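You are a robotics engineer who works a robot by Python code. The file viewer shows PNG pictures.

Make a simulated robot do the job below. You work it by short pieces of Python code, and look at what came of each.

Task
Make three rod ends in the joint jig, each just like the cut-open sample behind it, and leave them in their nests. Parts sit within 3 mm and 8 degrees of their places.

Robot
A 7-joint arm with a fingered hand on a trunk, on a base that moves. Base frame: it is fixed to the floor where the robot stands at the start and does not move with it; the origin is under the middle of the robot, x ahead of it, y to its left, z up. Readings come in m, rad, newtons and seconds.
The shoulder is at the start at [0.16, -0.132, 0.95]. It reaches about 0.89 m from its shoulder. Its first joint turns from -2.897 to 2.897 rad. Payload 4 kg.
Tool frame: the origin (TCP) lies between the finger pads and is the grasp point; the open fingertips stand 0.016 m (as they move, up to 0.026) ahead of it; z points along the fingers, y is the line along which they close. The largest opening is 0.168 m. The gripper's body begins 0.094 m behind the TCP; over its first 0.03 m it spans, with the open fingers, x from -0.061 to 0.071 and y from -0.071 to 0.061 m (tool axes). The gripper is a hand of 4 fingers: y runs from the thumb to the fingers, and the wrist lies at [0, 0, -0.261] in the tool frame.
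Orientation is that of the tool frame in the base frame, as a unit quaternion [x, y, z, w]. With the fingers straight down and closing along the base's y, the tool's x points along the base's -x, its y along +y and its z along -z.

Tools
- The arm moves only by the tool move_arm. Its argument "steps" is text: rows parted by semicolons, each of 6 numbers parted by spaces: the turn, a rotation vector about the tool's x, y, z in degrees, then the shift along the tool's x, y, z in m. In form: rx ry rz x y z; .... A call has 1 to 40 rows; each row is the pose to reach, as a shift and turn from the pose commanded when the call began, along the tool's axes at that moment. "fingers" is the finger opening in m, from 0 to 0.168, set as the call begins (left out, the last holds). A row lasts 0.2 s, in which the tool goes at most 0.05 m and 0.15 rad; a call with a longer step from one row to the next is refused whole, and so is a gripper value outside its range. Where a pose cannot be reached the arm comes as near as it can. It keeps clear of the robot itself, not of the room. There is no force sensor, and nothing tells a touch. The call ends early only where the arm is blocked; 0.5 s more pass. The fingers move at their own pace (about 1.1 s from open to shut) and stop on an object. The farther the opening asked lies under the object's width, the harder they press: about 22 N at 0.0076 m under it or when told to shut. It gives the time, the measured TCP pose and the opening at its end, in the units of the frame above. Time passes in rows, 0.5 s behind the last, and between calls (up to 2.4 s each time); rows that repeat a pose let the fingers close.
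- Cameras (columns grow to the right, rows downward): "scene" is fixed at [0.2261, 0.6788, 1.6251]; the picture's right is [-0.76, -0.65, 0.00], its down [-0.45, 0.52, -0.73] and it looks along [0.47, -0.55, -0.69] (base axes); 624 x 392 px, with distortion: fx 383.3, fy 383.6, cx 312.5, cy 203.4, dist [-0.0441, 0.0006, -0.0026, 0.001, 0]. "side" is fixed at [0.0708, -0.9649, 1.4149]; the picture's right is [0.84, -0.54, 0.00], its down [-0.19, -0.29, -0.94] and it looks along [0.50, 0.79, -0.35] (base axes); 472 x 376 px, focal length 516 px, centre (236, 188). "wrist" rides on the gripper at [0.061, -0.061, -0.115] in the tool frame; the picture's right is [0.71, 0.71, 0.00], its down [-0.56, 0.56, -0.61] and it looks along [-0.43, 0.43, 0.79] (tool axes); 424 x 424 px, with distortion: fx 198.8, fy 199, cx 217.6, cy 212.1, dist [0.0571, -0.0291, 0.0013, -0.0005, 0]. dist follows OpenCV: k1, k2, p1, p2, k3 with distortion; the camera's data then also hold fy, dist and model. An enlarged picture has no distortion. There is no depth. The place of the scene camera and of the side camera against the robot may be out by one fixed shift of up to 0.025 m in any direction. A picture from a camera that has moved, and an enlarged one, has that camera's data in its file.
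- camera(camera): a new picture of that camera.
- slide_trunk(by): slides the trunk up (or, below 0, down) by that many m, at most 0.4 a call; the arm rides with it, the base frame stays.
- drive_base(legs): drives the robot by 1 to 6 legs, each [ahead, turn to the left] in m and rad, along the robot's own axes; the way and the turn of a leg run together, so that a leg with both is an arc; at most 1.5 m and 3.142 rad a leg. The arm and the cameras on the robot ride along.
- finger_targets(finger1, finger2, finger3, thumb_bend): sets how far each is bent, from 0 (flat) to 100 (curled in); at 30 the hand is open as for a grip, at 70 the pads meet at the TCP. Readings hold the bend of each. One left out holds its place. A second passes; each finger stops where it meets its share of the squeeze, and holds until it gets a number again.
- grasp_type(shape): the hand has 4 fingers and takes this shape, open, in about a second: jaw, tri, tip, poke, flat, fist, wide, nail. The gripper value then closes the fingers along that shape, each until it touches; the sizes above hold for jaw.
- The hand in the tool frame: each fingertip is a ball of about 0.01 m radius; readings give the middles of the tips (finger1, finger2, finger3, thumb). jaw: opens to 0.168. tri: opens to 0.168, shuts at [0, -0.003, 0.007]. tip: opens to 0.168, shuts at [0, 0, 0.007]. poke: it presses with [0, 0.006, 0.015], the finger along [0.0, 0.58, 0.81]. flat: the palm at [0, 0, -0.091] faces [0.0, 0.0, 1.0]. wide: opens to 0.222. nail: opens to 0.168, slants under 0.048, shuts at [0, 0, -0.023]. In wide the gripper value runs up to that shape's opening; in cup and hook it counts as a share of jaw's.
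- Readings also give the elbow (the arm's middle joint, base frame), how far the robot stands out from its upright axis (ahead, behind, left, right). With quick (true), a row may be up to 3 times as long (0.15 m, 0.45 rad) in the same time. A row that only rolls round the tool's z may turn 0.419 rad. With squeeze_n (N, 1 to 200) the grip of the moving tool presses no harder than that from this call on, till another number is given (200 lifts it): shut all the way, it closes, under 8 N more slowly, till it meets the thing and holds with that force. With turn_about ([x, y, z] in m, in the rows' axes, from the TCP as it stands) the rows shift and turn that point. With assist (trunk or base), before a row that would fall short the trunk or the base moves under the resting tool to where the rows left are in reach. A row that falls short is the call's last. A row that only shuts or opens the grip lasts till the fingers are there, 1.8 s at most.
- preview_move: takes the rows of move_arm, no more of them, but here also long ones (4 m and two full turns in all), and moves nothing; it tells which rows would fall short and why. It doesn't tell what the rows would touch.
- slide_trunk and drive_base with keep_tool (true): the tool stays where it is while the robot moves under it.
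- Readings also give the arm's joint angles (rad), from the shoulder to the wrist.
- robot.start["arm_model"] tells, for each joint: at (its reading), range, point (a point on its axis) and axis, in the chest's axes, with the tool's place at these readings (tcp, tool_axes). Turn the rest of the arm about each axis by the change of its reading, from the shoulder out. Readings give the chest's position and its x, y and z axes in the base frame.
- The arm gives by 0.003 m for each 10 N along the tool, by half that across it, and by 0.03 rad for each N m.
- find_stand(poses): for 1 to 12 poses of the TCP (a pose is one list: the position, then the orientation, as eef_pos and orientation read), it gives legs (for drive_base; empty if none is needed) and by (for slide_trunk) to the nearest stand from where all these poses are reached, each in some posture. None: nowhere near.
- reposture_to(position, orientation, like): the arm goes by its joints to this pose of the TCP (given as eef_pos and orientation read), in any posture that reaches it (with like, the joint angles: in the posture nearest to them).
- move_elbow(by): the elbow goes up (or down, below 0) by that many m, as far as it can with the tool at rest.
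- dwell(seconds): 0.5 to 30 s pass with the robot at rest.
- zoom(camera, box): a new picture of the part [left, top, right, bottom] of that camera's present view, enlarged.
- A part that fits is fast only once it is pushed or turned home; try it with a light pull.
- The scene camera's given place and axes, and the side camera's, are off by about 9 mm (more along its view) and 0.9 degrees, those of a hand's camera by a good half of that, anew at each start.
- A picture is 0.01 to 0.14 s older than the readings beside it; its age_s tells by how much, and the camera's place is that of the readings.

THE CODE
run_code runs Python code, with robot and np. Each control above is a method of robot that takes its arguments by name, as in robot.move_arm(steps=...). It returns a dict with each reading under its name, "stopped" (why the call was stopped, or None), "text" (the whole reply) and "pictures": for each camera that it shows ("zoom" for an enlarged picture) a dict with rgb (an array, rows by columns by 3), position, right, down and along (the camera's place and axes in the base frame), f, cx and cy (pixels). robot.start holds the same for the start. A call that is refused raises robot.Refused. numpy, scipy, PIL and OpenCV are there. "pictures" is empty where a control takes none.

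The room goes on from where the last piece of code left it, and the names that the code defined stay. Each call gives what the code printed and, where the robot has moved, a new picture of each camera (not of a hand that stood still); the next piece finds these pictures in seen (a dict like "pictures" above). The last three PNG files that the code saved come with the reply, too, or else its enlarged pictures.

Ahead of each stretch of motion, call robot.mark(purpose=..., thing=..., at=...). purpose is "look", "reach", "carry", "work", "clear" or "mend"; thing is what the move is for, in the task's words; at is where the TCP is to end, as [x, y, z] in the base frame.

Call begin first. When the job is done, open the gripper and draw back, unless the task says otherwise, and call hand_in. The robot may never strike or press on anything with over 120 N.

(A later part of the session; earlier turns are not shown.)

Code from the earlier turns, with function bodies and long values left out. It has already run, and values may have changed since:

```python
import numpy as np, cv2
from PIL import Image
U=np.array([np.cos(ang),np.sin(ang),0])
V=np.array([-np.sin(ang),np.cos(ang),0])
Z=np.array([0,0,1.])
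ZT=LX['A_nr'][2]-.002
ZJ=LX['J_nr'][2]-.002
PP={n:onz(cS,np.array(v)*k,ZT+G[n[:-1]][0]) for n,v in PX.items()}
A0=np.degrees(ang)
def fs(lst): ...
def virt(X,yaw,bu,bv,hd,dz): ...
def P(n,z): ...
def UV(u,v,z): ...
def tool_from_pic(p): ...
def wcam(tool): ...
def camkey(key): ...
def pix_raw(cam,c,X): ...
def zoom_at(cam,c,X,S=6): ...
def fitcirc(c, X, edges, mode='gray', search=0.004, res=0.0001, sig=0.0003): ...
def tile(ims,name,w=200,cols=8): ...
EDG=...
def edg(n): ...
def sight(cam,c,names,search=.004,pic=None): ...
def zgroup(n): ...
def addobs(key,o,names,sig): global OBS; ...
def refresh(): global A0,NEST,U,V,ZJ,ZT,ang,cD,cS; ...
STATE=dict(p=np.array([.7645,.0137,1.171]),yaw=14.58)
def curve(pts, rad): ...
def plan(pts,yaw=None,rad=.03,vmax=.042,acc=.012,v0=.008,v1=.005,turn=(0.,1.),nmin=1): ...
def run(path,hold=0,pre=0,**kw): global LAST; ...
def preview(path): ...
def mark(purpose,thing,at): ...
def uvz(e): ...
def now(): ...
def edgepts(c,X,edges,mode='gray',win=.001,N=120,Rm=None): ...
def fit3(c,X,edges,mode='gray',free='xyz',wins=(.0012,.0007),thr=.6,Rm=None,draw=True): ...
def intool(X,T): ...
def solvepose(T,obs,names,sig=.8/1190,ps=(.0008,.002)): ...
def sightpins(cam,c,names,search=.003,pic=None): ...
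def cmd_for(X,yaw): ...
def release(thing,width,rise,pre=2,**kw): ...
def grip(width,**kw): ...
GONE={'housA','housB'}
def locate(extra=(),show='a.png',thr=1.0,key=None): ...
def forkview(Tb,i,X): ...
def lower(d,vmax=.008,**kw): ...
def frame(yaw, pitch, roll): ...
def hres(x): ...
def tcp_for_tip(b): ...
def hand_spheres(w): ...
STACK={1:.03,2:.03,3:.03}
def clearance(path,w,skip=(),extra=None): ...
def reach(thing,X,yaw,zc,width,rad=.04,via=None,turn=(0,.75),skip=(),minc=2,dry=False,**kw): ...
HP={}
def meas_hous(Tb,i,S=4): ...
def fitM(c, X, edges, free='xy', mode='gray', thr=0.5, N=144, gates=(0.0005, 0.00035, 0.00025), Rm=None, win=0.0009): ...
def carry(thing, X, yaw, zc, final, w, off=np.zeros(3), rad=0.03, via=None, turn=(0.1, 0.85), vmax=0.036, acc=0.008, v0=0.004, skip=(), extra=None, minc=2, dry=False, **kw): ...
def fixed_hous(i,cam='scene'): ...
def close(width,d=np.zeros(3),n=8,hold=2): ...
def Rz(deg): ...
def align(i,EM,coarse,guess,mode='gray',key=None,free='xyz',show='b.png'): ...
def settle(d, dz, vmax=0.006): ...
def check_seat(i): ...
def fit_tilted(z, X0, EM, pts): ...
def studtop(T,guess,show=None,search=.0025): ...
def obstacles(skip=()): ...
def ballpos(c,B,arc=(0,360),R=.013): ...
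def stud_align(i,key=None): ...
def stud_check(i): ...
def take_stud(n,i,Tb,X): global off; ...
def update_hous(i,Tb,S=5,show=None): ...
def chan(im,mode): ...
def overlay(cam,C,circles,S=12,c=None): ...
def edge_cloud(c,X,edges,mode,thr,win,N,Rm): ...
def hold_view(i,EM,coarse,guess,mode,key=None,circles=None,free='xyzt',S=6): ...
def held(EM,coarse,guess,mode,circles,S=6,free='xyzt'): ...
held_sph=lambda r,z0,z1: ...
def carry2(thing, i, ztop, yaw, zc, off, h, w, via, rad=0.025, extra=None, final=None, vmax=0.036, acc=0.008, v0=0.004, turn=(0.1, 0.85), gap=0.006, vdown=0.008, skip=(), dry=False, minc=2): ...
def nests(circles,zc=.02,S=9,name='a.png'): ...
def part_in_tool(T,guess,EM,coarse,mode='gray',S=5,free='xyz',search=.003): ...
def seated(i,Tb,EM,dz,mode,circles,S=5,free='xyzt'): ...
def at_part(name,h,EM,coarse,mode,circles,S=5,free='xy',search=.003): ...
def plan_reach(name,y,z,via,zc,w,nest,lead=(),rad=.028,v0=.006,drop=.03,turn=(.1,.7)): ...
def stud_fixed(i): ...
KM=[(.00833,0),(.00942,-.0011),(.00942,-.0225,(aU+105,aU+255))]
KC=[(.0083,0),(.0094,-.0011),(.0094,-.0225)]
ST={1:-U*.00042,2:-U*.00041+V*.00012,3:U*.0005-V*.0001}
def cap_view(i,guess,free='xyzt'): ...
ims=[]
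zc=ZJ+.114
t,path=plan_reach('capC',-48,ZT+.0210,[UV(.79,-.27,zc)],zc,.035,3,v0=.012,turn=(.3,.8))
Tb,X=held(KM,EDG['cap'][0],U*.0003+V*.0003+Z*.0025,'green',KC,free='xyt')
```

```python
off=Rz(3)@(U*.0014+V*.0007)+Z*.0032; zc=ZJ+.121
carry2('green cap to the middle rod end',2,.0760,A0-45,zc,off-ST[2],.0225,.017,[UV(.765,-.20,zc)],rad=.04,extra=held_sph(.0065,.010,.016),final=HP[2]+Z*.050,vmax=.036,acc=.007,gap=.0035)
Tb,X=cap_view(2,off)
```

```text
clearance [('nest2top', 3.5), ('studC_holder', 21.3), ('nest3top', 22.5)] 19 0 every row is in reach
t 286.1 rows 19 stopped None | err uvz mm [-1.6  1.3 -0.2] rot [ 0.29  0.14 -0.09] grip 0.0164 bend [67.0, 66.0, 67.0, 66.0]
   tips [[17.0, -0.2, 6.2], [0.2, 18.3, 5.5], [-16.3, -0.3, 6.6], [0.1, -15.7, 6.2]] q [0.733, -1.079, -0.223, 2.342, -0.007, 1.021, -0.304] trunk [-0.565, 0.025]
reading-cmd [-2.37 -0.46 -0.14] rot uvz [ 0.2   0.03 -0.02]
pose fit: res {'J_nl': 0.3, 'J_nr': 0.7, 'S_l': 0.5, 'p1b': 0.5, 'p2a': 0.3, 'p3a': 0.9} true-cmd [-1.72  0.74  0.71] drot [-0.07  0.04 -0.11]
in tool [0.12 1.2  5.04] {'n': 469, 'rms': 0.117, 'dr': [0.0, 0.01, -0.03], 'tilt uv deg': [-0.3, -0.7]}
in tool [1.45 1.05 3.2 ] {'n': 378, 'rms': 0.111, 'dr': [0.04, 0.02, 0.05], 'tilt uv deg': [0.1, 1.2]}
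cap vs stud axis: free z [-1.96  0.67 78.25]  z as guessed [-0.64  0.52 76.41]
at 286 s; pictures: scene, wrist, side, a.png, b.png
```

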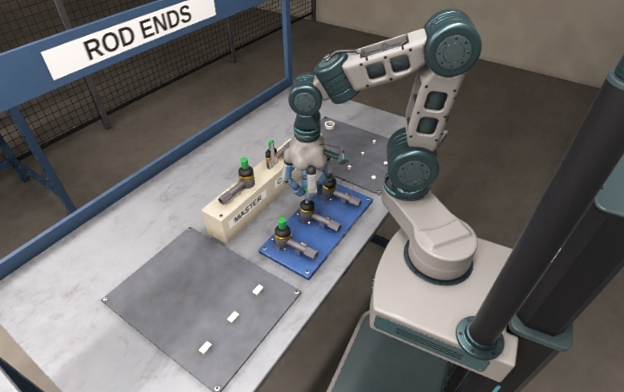

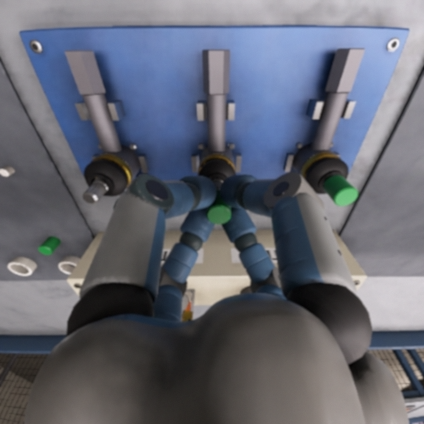

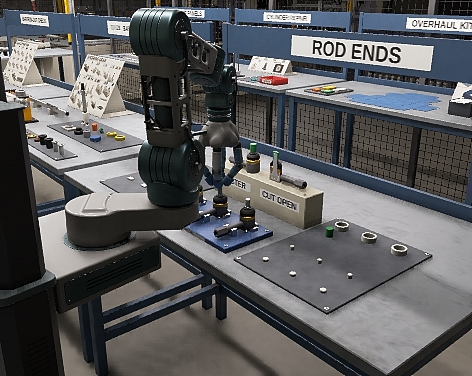

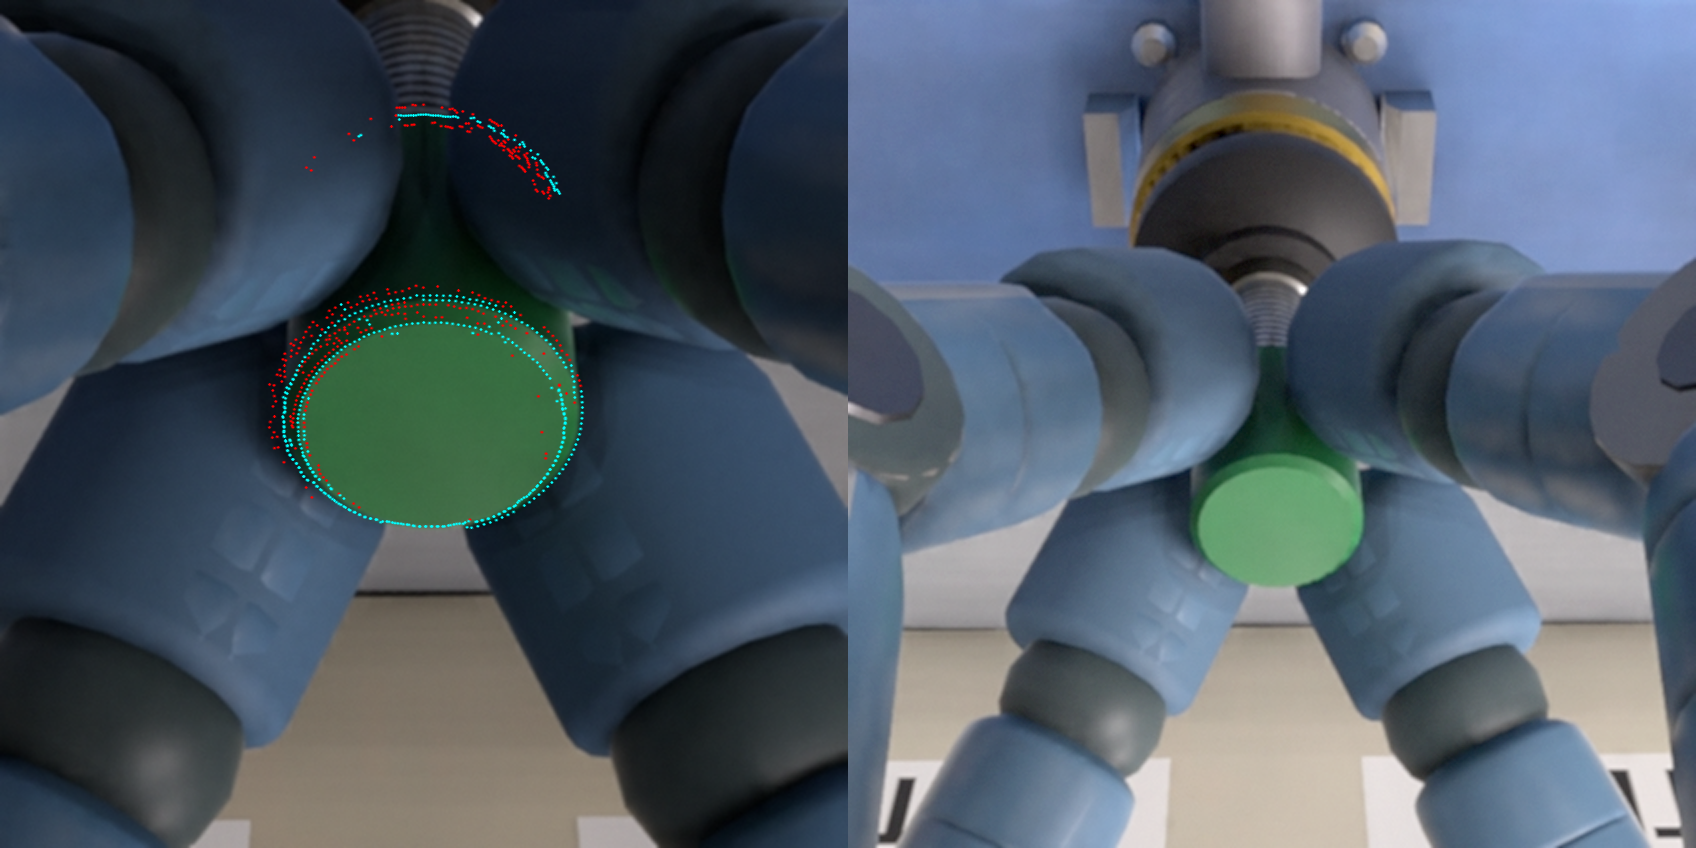

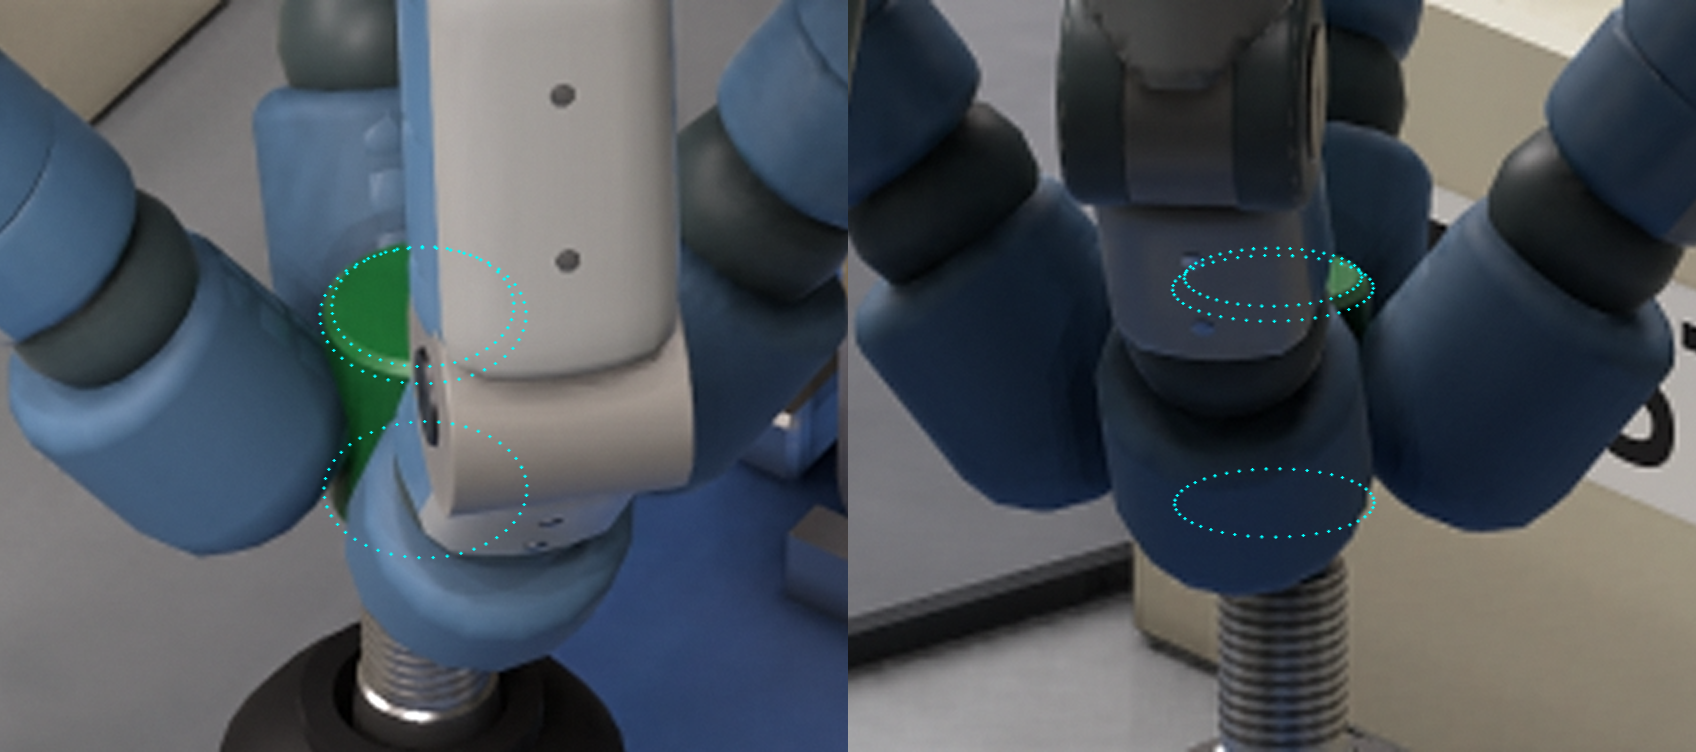

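```python
off=X-Tb[0]
p0=STATE['p'].copy()
run([(p0+(U*a+V*b-Z*d)*1e-3,STATE['yaw']) for a,b,d in((.8,-.4,1.5),(.8,-.4,3.8),(.75,-.35,6.2),(.7,-.3,9),(.65,-.3,12.5),(.6,-.25,16),(.6,-.25,19.5),(.6,-.25,22.3),(.6,-.25,24.3),(.6,-.25,25.6))])
Tb,X=cap_view(2,off+Z*.0006)
```

```text
t 288.5 rows 10 stopped None | err uvz mm [-1.5  0.9  1.9] rot [ 0.36 -0.   -0.09] grip 0.0163 bend [67.0, 67.0, 67.0, 66.0]
   tips [[17.0, -0.2, 6.2], [-0.4, 17.2, 5.4], [-16.3, -0.3, 6.6], [0.1, -15.7, 6.2]] q [0.73, -1.07, -0.175, 2.393, -0.007, 0.92, -0.309] trunk [-0.565, 0.025]
reading-cmd [-1.49 -0.32  1.44] rot uvz [ 0.31 -0.22 -0.08]
pose fit: res {'J_nl': 0.4, 'J_nr': 0.7, 'S_l': 0.2, 'p1b': 0.8, 'p2a': 0.0, 'p3a': 1.2} true-cmd [-1.46  0.86  1.6 ] drot [-0.04  0.07 -0.02]
in tool [-0.58  1.11  6.34] {'n': 445, 'rms': 0.106, 'dr': [0.0, 0.01, -0.03], 'tilt uv deg': [-0.7, -0.6]}
in tool [1.47 1.26 3.8 ] {'n': 439, 'rms': 0.116, 'dr': [-0.02, 0.09, 0.05], 'tilt uv deg': [-2.5, -0.6]}
cap vs stud axis: free z [-1.81  0.45 54.85]  z as guessed [ 0.25  0.6  52.3 ]
at 288 s; pictures: scene, wrist, side, a.png, b.png
```

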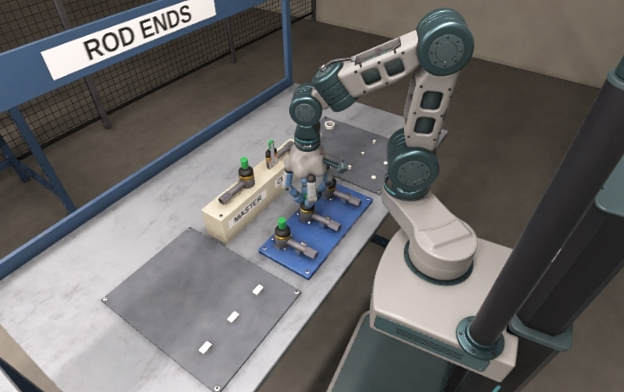

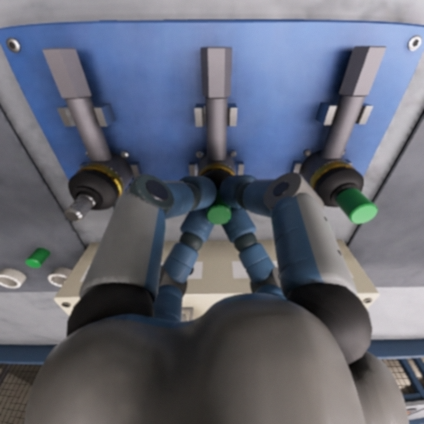

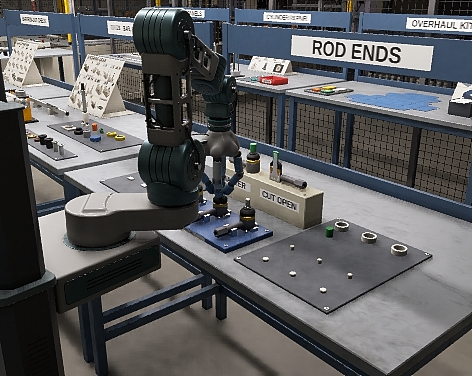

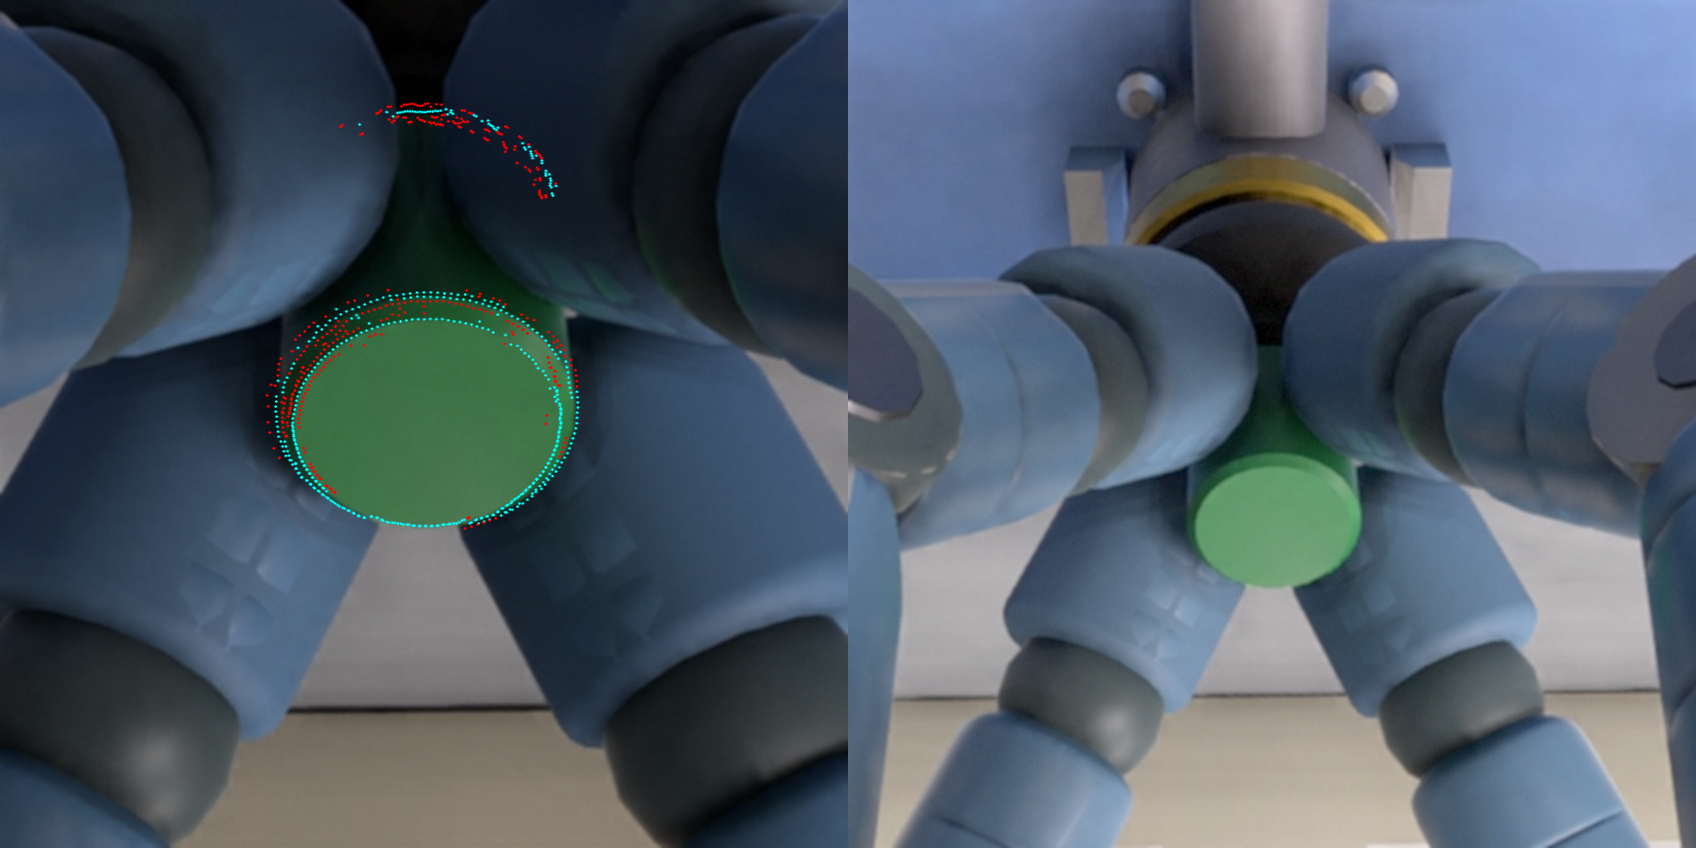

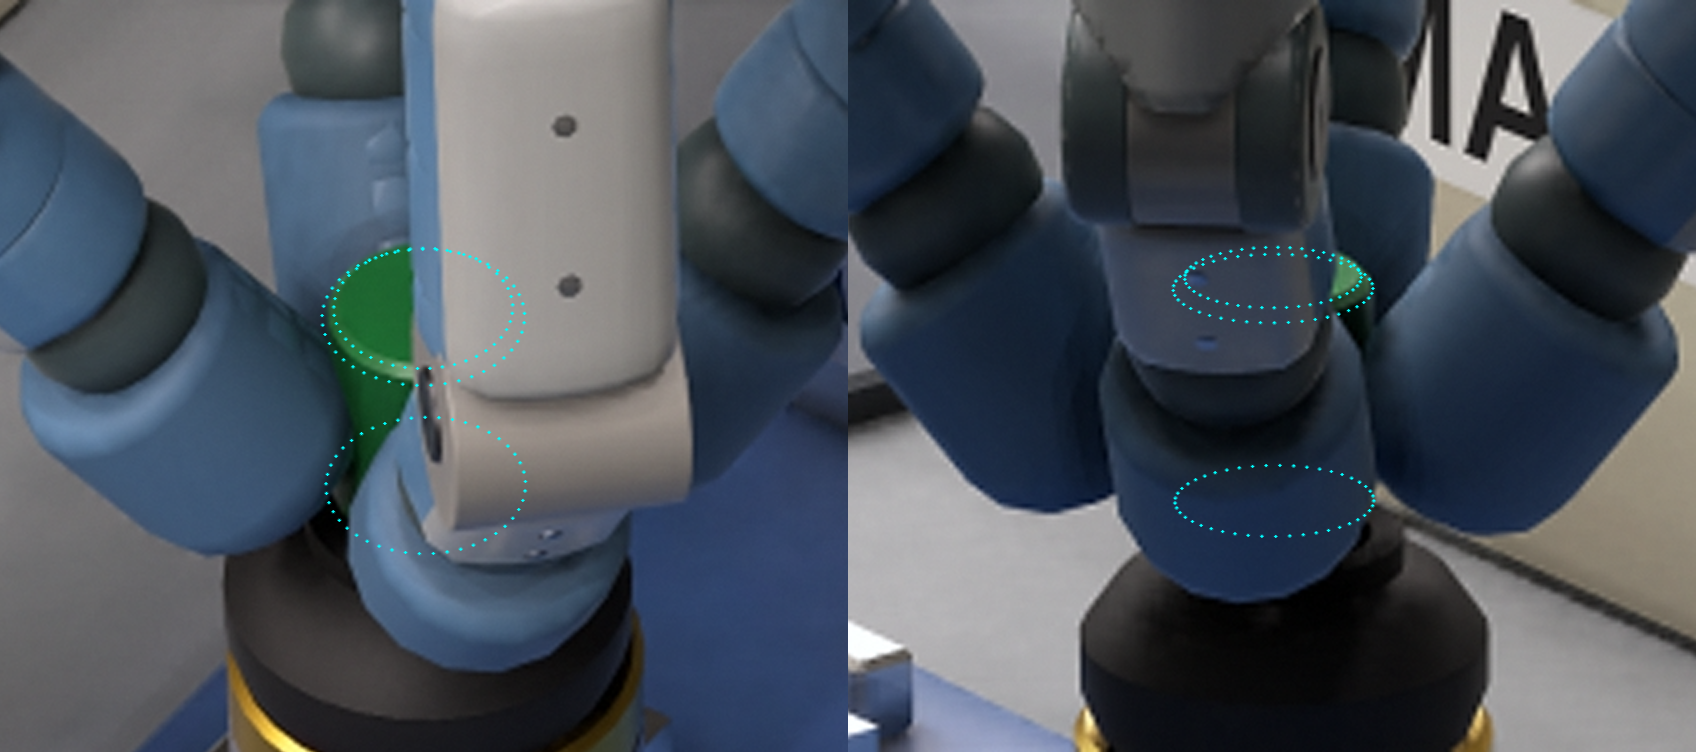

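```python
mark('clear','green cap on the middle rod end',STATE['p']+Z*.005)
run([(STATE['p']+Z*d*1e-3,STATE['yaw']) for d in(1.2,2,5)],fingers=.035)
STACK[2]=.0835; zc=ZJ+.118
t,path=plan_reach('capB',-43,ZT+.0215,[UV(.765,-.225,zc)],zc,.035,2,v0=.010,turn=(.3,.8),drop=.012)
for p,y in path: print(uvz(p),round(y-A0,1))
Tb=locate(show=None); X=seated(2,Tb,KM,.0530,'green',KC,S=6,free='xyt')
```

```text
t 289.5 rows 3 stopped None | err uvz mm [-1.9  1.   0.4] rot [ 0.4   0.11 -0.09] grip 0.0363 bend [62.0, 62.0, 62.0, 61.0]
   tips [[25.4, -0.1, 6.8], [-0.4, 26.9, 6.2], [-28.0, 0.4, 7.1], [-0.7, -26.4, 6.4]] q [0.73, -1.07, -0.183, 2.384, -0.007, 0.937, -0.309] trunk [-0.565, 0.025]
every row is in reach 15 [('studA_holder', 6.7), ('block', 12.5), ('nest3top', 21.2)]
[('nest2top', 6.2), ('studA_holder', 6.7), ('nest2', 7.2)]
[721.68  22.8  958.29] -45.0
[723.36  13.19 976.29] -45.0
[728.17 -14.33 980.79] -45.0
[734.43 -50.12 980.79] -45.0
[741.46 -90.34 980.79] -45.0
[ 748.5  -130.6   980.79] -44.8
[ 755.54 -170.86  980.79] -44.3
[ 764.46 -210.59  980.54] -43.8
[ 798.21 -229.7   976.69] -43.3
[ 838.34 -235.39  971.57] -43.0
[ 861.64 -238.69  947.04] -43.0
[ 862.03 -238.75  917.93] -43.0
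[ 862.03 -238.75  896.38] -43.0
[ 862.03 -238.75  882.4 ] -43.0
[ 862.03 -238.75  875.99] -43.0
reading-cmd [-1.36  0.75  0.82] rot uvz [ 0.31 -0.01 -0.12]
pose fit: res {'J_nl': 0.6, 'J_nr': 0.6, 'S_l': 0.5, 'p1b': 0.9, 'p2a': 0.2, 'p3a': 1.0} true-cmd [-1.06  0.87  0.3 ] drot [-0.02 -0.06  0.03]
part vs housing [-0.33  0.62 53.  ] {'n': 468, 'rms': 0.108, 'dr': [0.02, -0.02, 0.02], 'tilt uv deg': [-1.0, 1.5]}
at 289 s; pictures: scene, wrist, side, a.png, b.png
```

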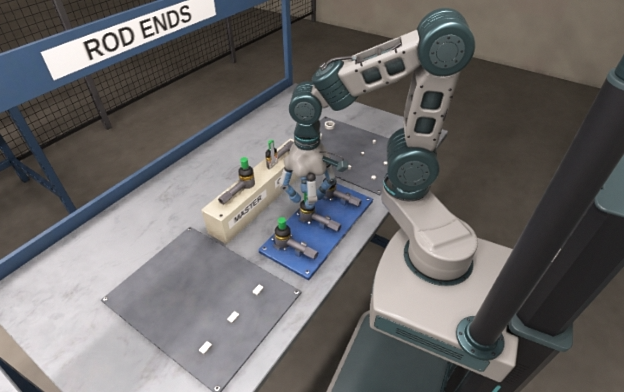

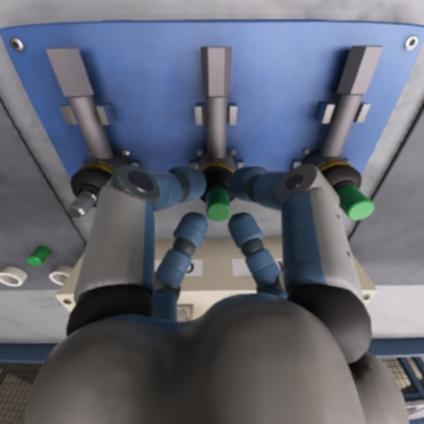

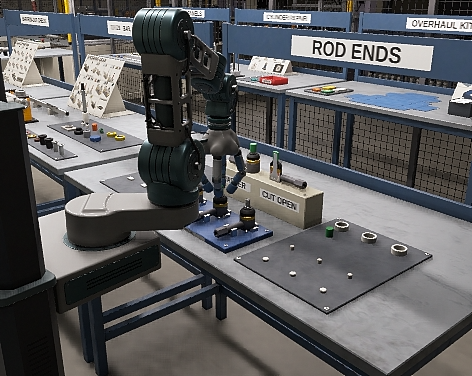

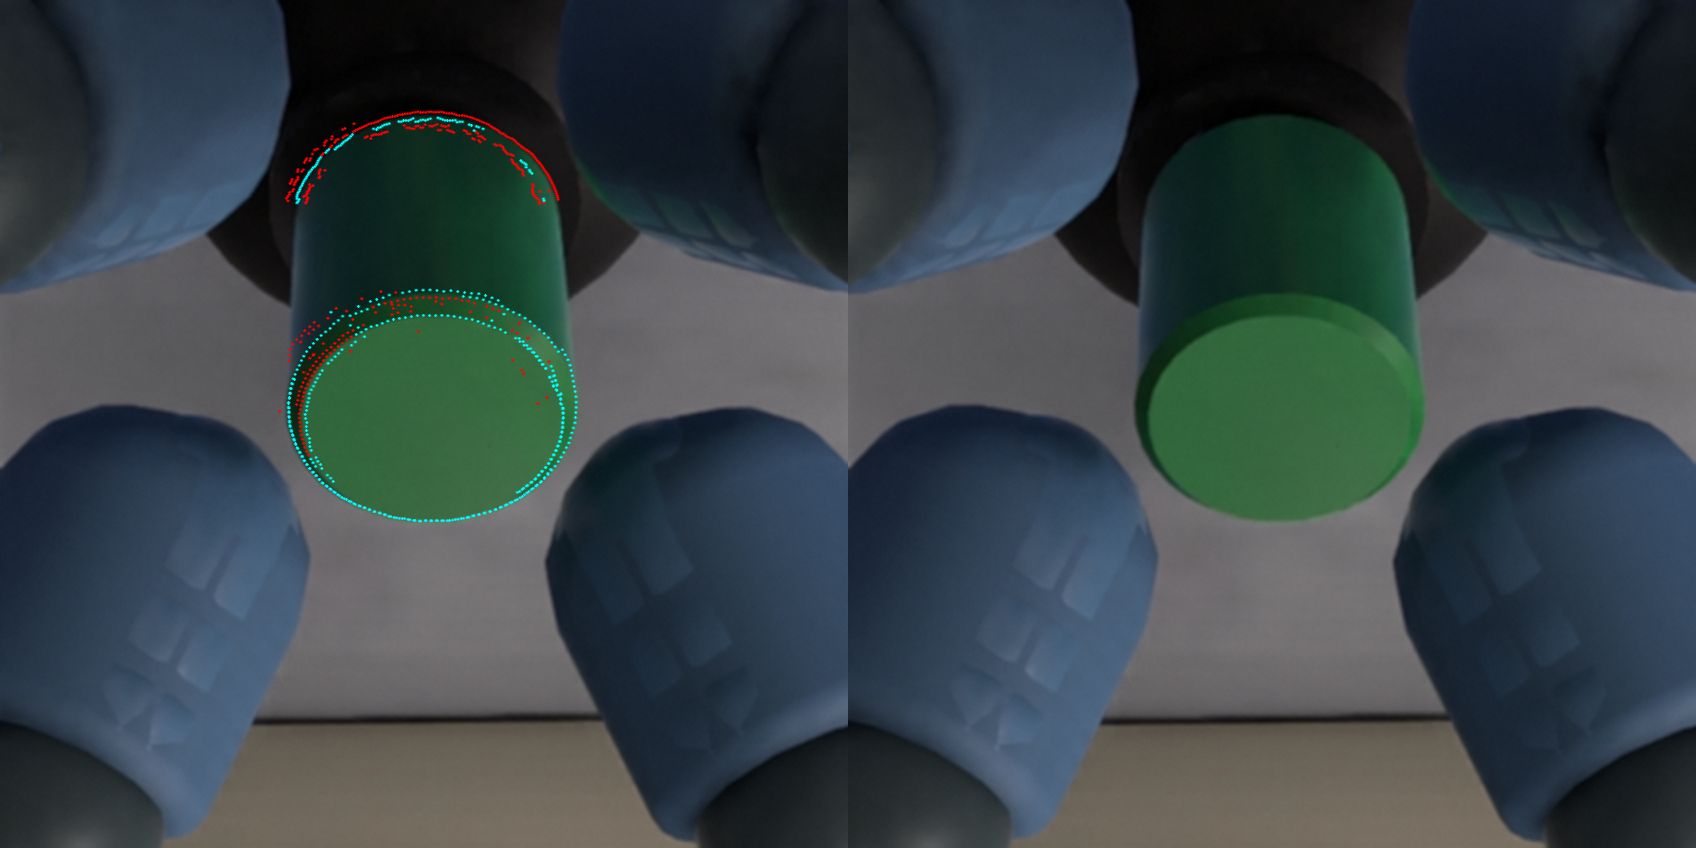

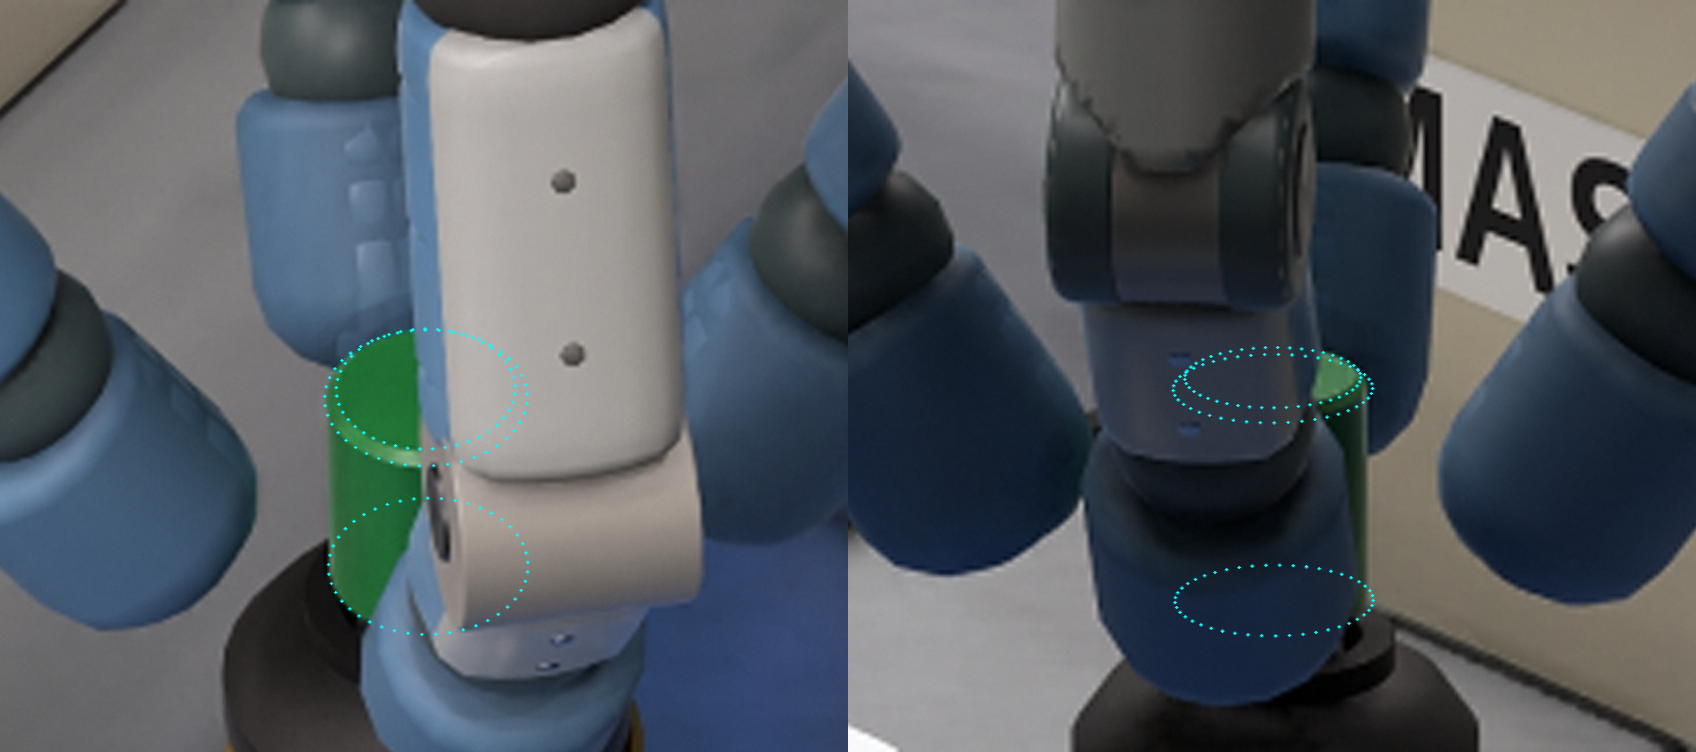

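```python
zc=ZJ+.123
t,path=plan_reach('capB',-42,ZT+.0215,[UV(.765,-.225,zc)],zc,.035,2,v0=.010,turn=(.3,.8),drop=.017)
mark('reach','green cap',t); run(path)
Tb,X=at_part('capB',.0225,KM,EDG['cap'][0],'green',KC,S=6)
```

```text
every row is in reach 15 [('studA_holder', 7.2), ('block', 11.8), ('samples', 25.5)]
[('nest2top', 6.3), ('nest2', 7.2), ('studA_holder', 7.2)]
t 292.8 rows 15 stopped None | err uvz mm [-2.3 -0.1  0.1] rot [ 0.11 -0.03  0.06] grip 0.0364 bend [62.0, 62.0, 62.0, 61.0]
   tips [[25.4, -0.1, 6.8], [-0.4, 26.9, 6.2], [-28.0, 0.4, 7.1], [-0.7, -26.4, 6.4]] q [1.077, -0.67, 0.527, 1.717, -0.002, 0.895, -1.115] trunk [-0.565, 0.025]
reading-cmd [-1.61 -1.34  0.98] rot uvz [ 0.04 -0.11 -0.07]
pose fit: res {'S_r': 0.0} true-cmd [-2.09 -0.61  0.45] drot [-0. -0.  0.]
in tool [0.95 1.44 0.85] {'n': 522, 'rms': 0.106, 'dr': [-0.0, 0.0, -0.03]}
part vs known [0.07 0.24 0.  ] | part - TCP uvz [0.95 1.44 0.85] TCP over tray 21.6
at 293 s; pictures: scene, wrist, side, a.png, b.png
```

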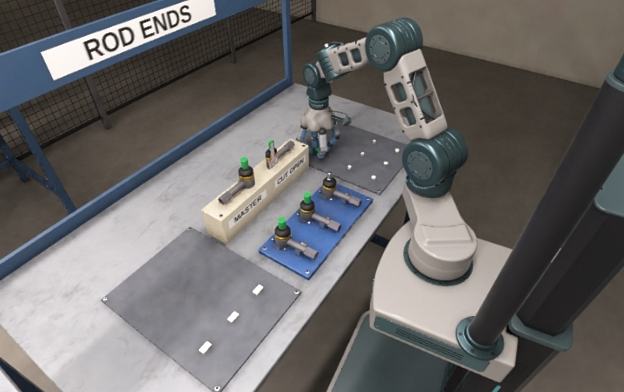

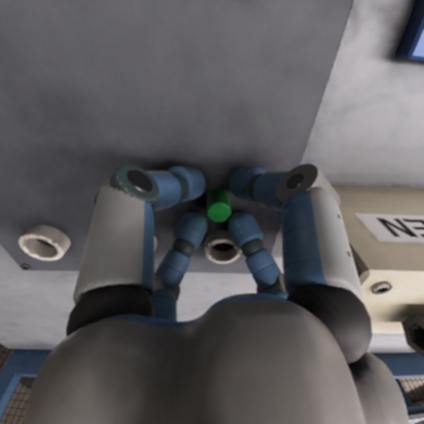

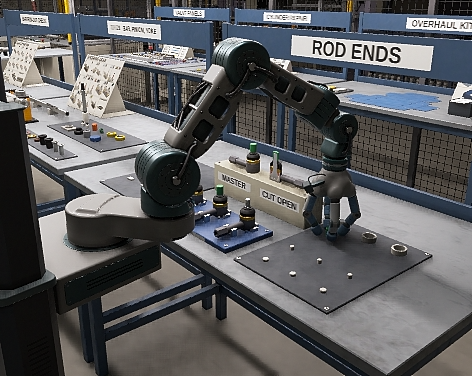

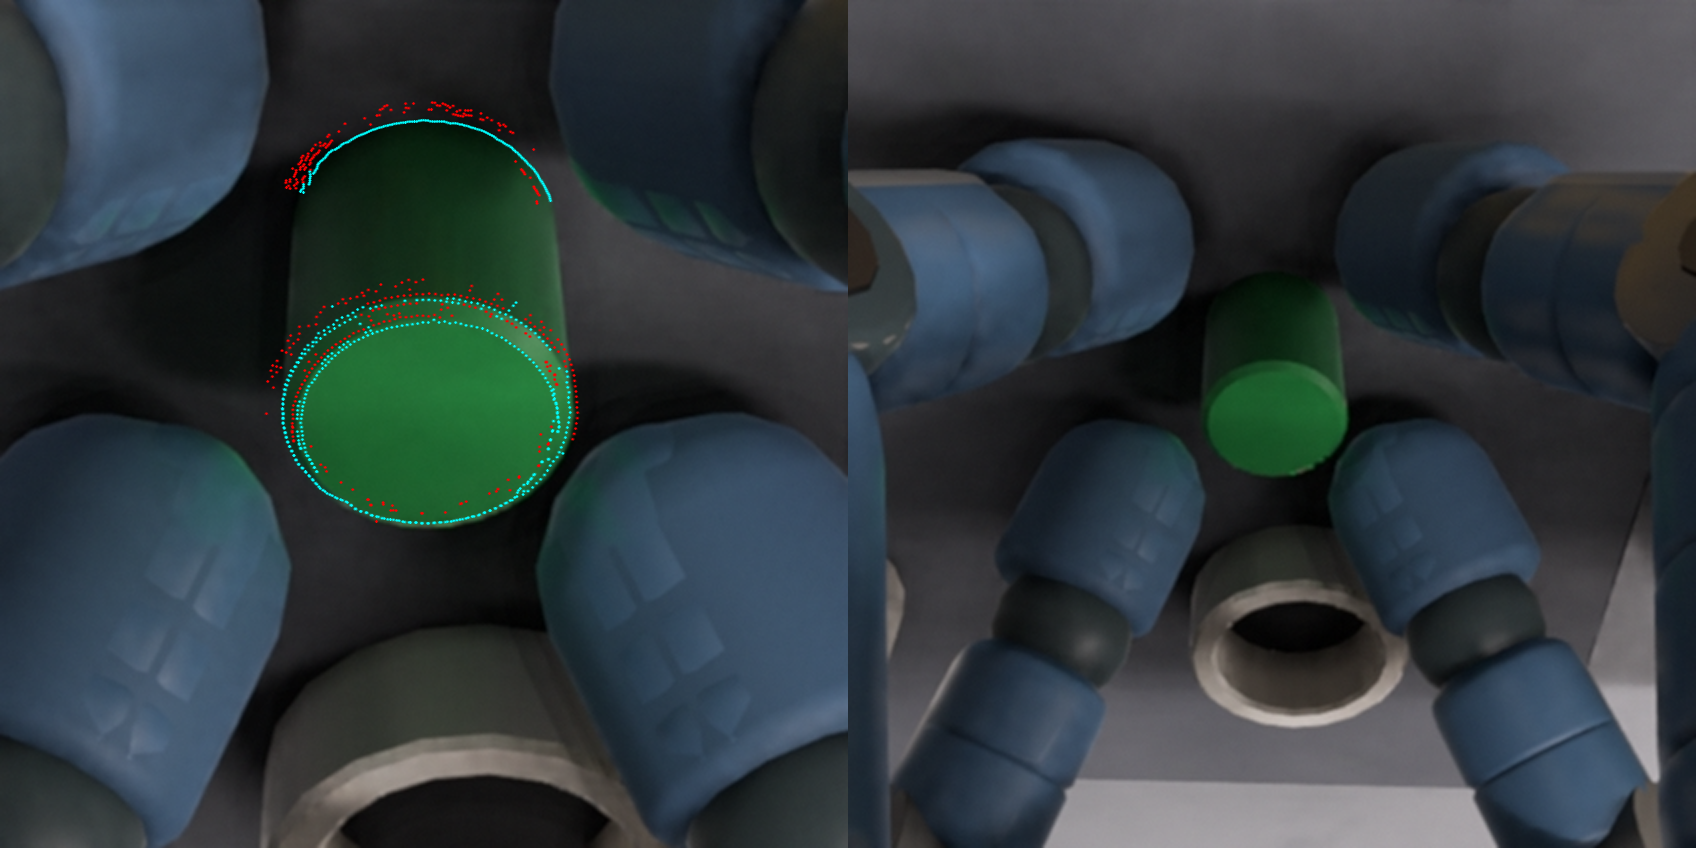

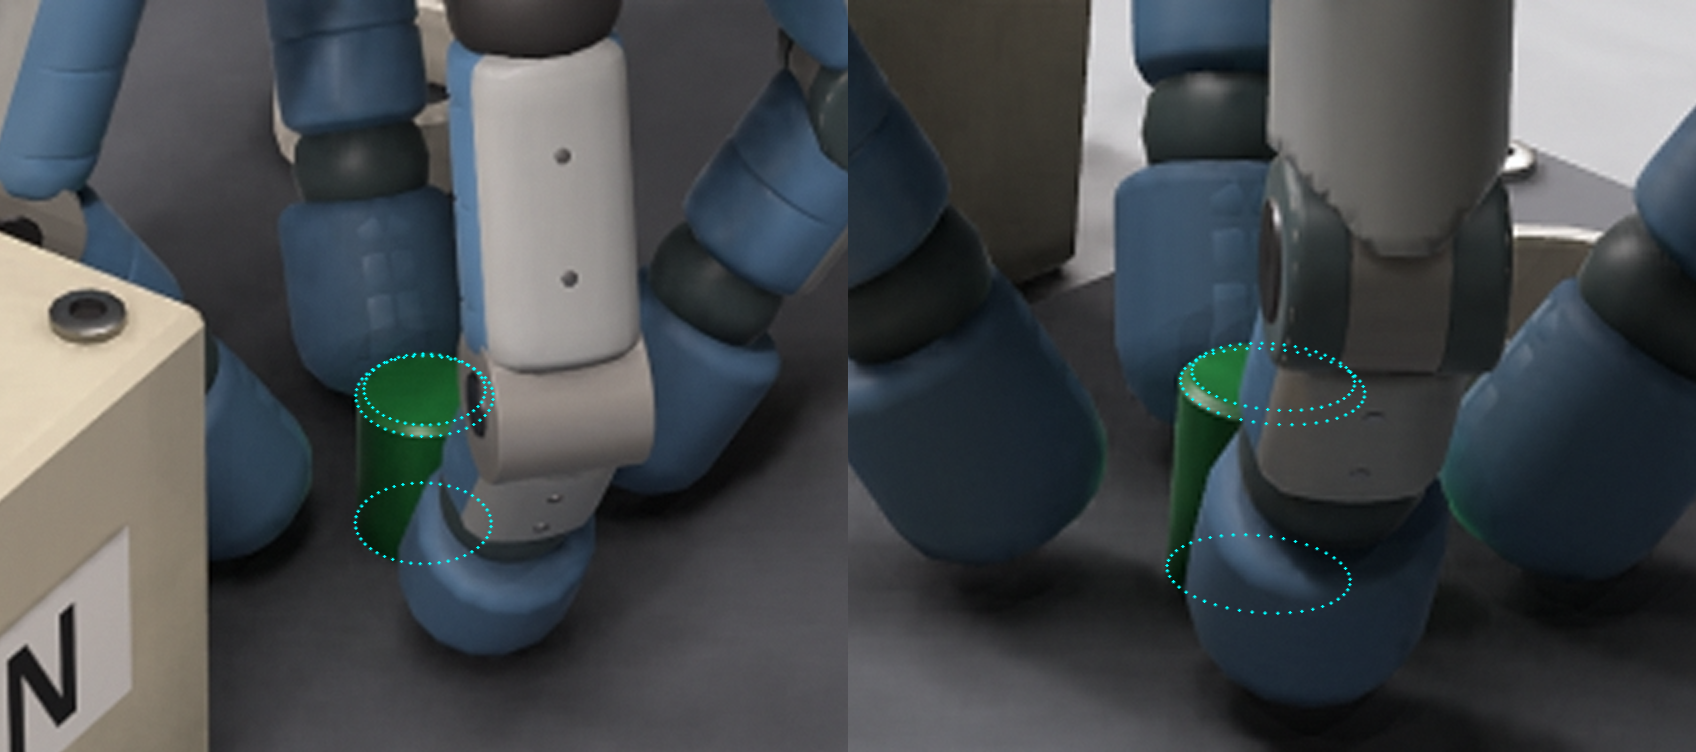

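```python
import inspect
print(STATE)
print(uvz(STATE['p']), ZT, ZJ, HP, ST, GONE)
```

```text
{'p': array([ 0.8853, -0.1276,  0.876 ]), 'yaw': -34.71832473411362}
[ 862.03 -238.74  875.99] 0.8547907580492602 0.8627928258086908 {1: array([0.6986, 0.2246, 0.8928]), 2: array([0.7129, 0.1157, 0.8928]), 3: array([0.7269, 0.006 , 0.8928])} {1: array([-0.0004, -0.0001, -0.    ]), 2: array([-0.0004,  0.0002,  0.    ]), 3: array([0.0006, 0.0002, 0.    ])} {'studB', 'ringA', 'bootB', 'coverA', 'seatB', 'housA', 'bootA', 'studC', 'ringC', 'housB', 'coverB', 'bootC', 'coverC', 'housC', 'capA', 'studA', 'ringB', 'capC', 'seatA', 'seatC'}
at 293 s; pictures: none, as the robot has not moved
```

```python
r=close(.009, U*.0006+V*.0010, n=4, hold=4)
GONE.add('capB')
mark('carry','green cap to the right rod end',HP[3]+Z*.052)
r=run(plan([STATE['p']+Z*.014],vmax=.008,acc=.004,v0=.003,v1=.006))
print(r['text'][:600])
out=held(KM,EDG['cap'][0],np.array([0,0,.0017]),'green',KC,free='xyt')
print(out)
```

```text
t 294.0 rows 5 stopped None | err uvz mm [-1.5 -0.2 -0.4] rot [ 0.11 -0.03  0.06] grip 0.0189 bend [67.0, 67.0, 67.0, 65.0]
   tips [[17.5, 0.1, 5.9], [-0.1, 16.8, 6.5], [-17.8, -0.7, 6.0], [0.0, -16.1, 5.0]] q [1.073, -0.67, 0.529, 1.717, -0.002, 0.894, -1.11] trunk [-0.565, 0.025]
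t 295.0 rows 3 stopped None | err uvz mm [-0.9  1.4  1. ] rot [ 0.08 -0.14  0.06] grip 0.0192 bend [67.0, 67.0, 67.0, 65.0]
   tips [[17.5, 0.1, 5.9], [-0.1, 16.8, 6.5], [-17.8, -0.7, 6.0], [0.0, -17.0, 4.8]] q [1.068, -0.667, 0.499, 1.71, -0.002, 0.93, -1.11] trunk [-0.565, 0.025]
t: 295.0
eef_pos: [0.8847, -0.1252, 0.891]
orientation: [0.298, 0.955, 0.001, 0.001]
grip_width: 0.0192
shape: jaw
bend: [67.0, 67.0, 67.0, 65.0]
fingertips: [[0.0175, 0.0001, 0.0059], [-0.0001, 0.0168, 0.0065], [-0.0178, -0.0007, 0.006], [0.0, -0.017, 0.0048]]
joint angles: [1.068, -0.667, 0.499, 1.71, -0.002, 0.93, -1.11]
elbow: [0.6335, -0.0904, 1.2943]
joints allow a turn about the tool's z of: [4.363, -1.92]
trunk travel left (down, up): [-0.565, 0.025]
robot x, y, heading: [0.3093, 0.0355, 0.251]
stands out: [0.576, 0.26, 0.267, 0.364]
chest position: [0.3069, 0.0381, 1.0792]
chest axes:
reading-cmd [-1.47  1.1   1.17] rot uvz [ 0.11 -0.04  0.06]
pose fit: res {'J_fr': 0.1, 'S_r': 0.1} true-cmd [-1.11  1.4   0.06] drot [-0.04 -0.05  0.  ]
in tool [0.82 1.09 1.7 ] {'n': 419, 'rms': 0.122, 'dr': [0.02, 0.04, 0.13], 'tilt uv deg': [0.2, 0.3]}
part over tray 37.0
((array([ 0.8845, -0.1252,  0.8901]), array([[-0.8226,  0.5686,  0.0012],
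       [ 0.5686,  0.8226,  0.0013],
       [-0.0002,  0.0018, -1.    ]])), array([ 0.8852, -0.1241,  0.8918]))
at 295 s; pictures: scene, wrist, side, a.png, b.png
```

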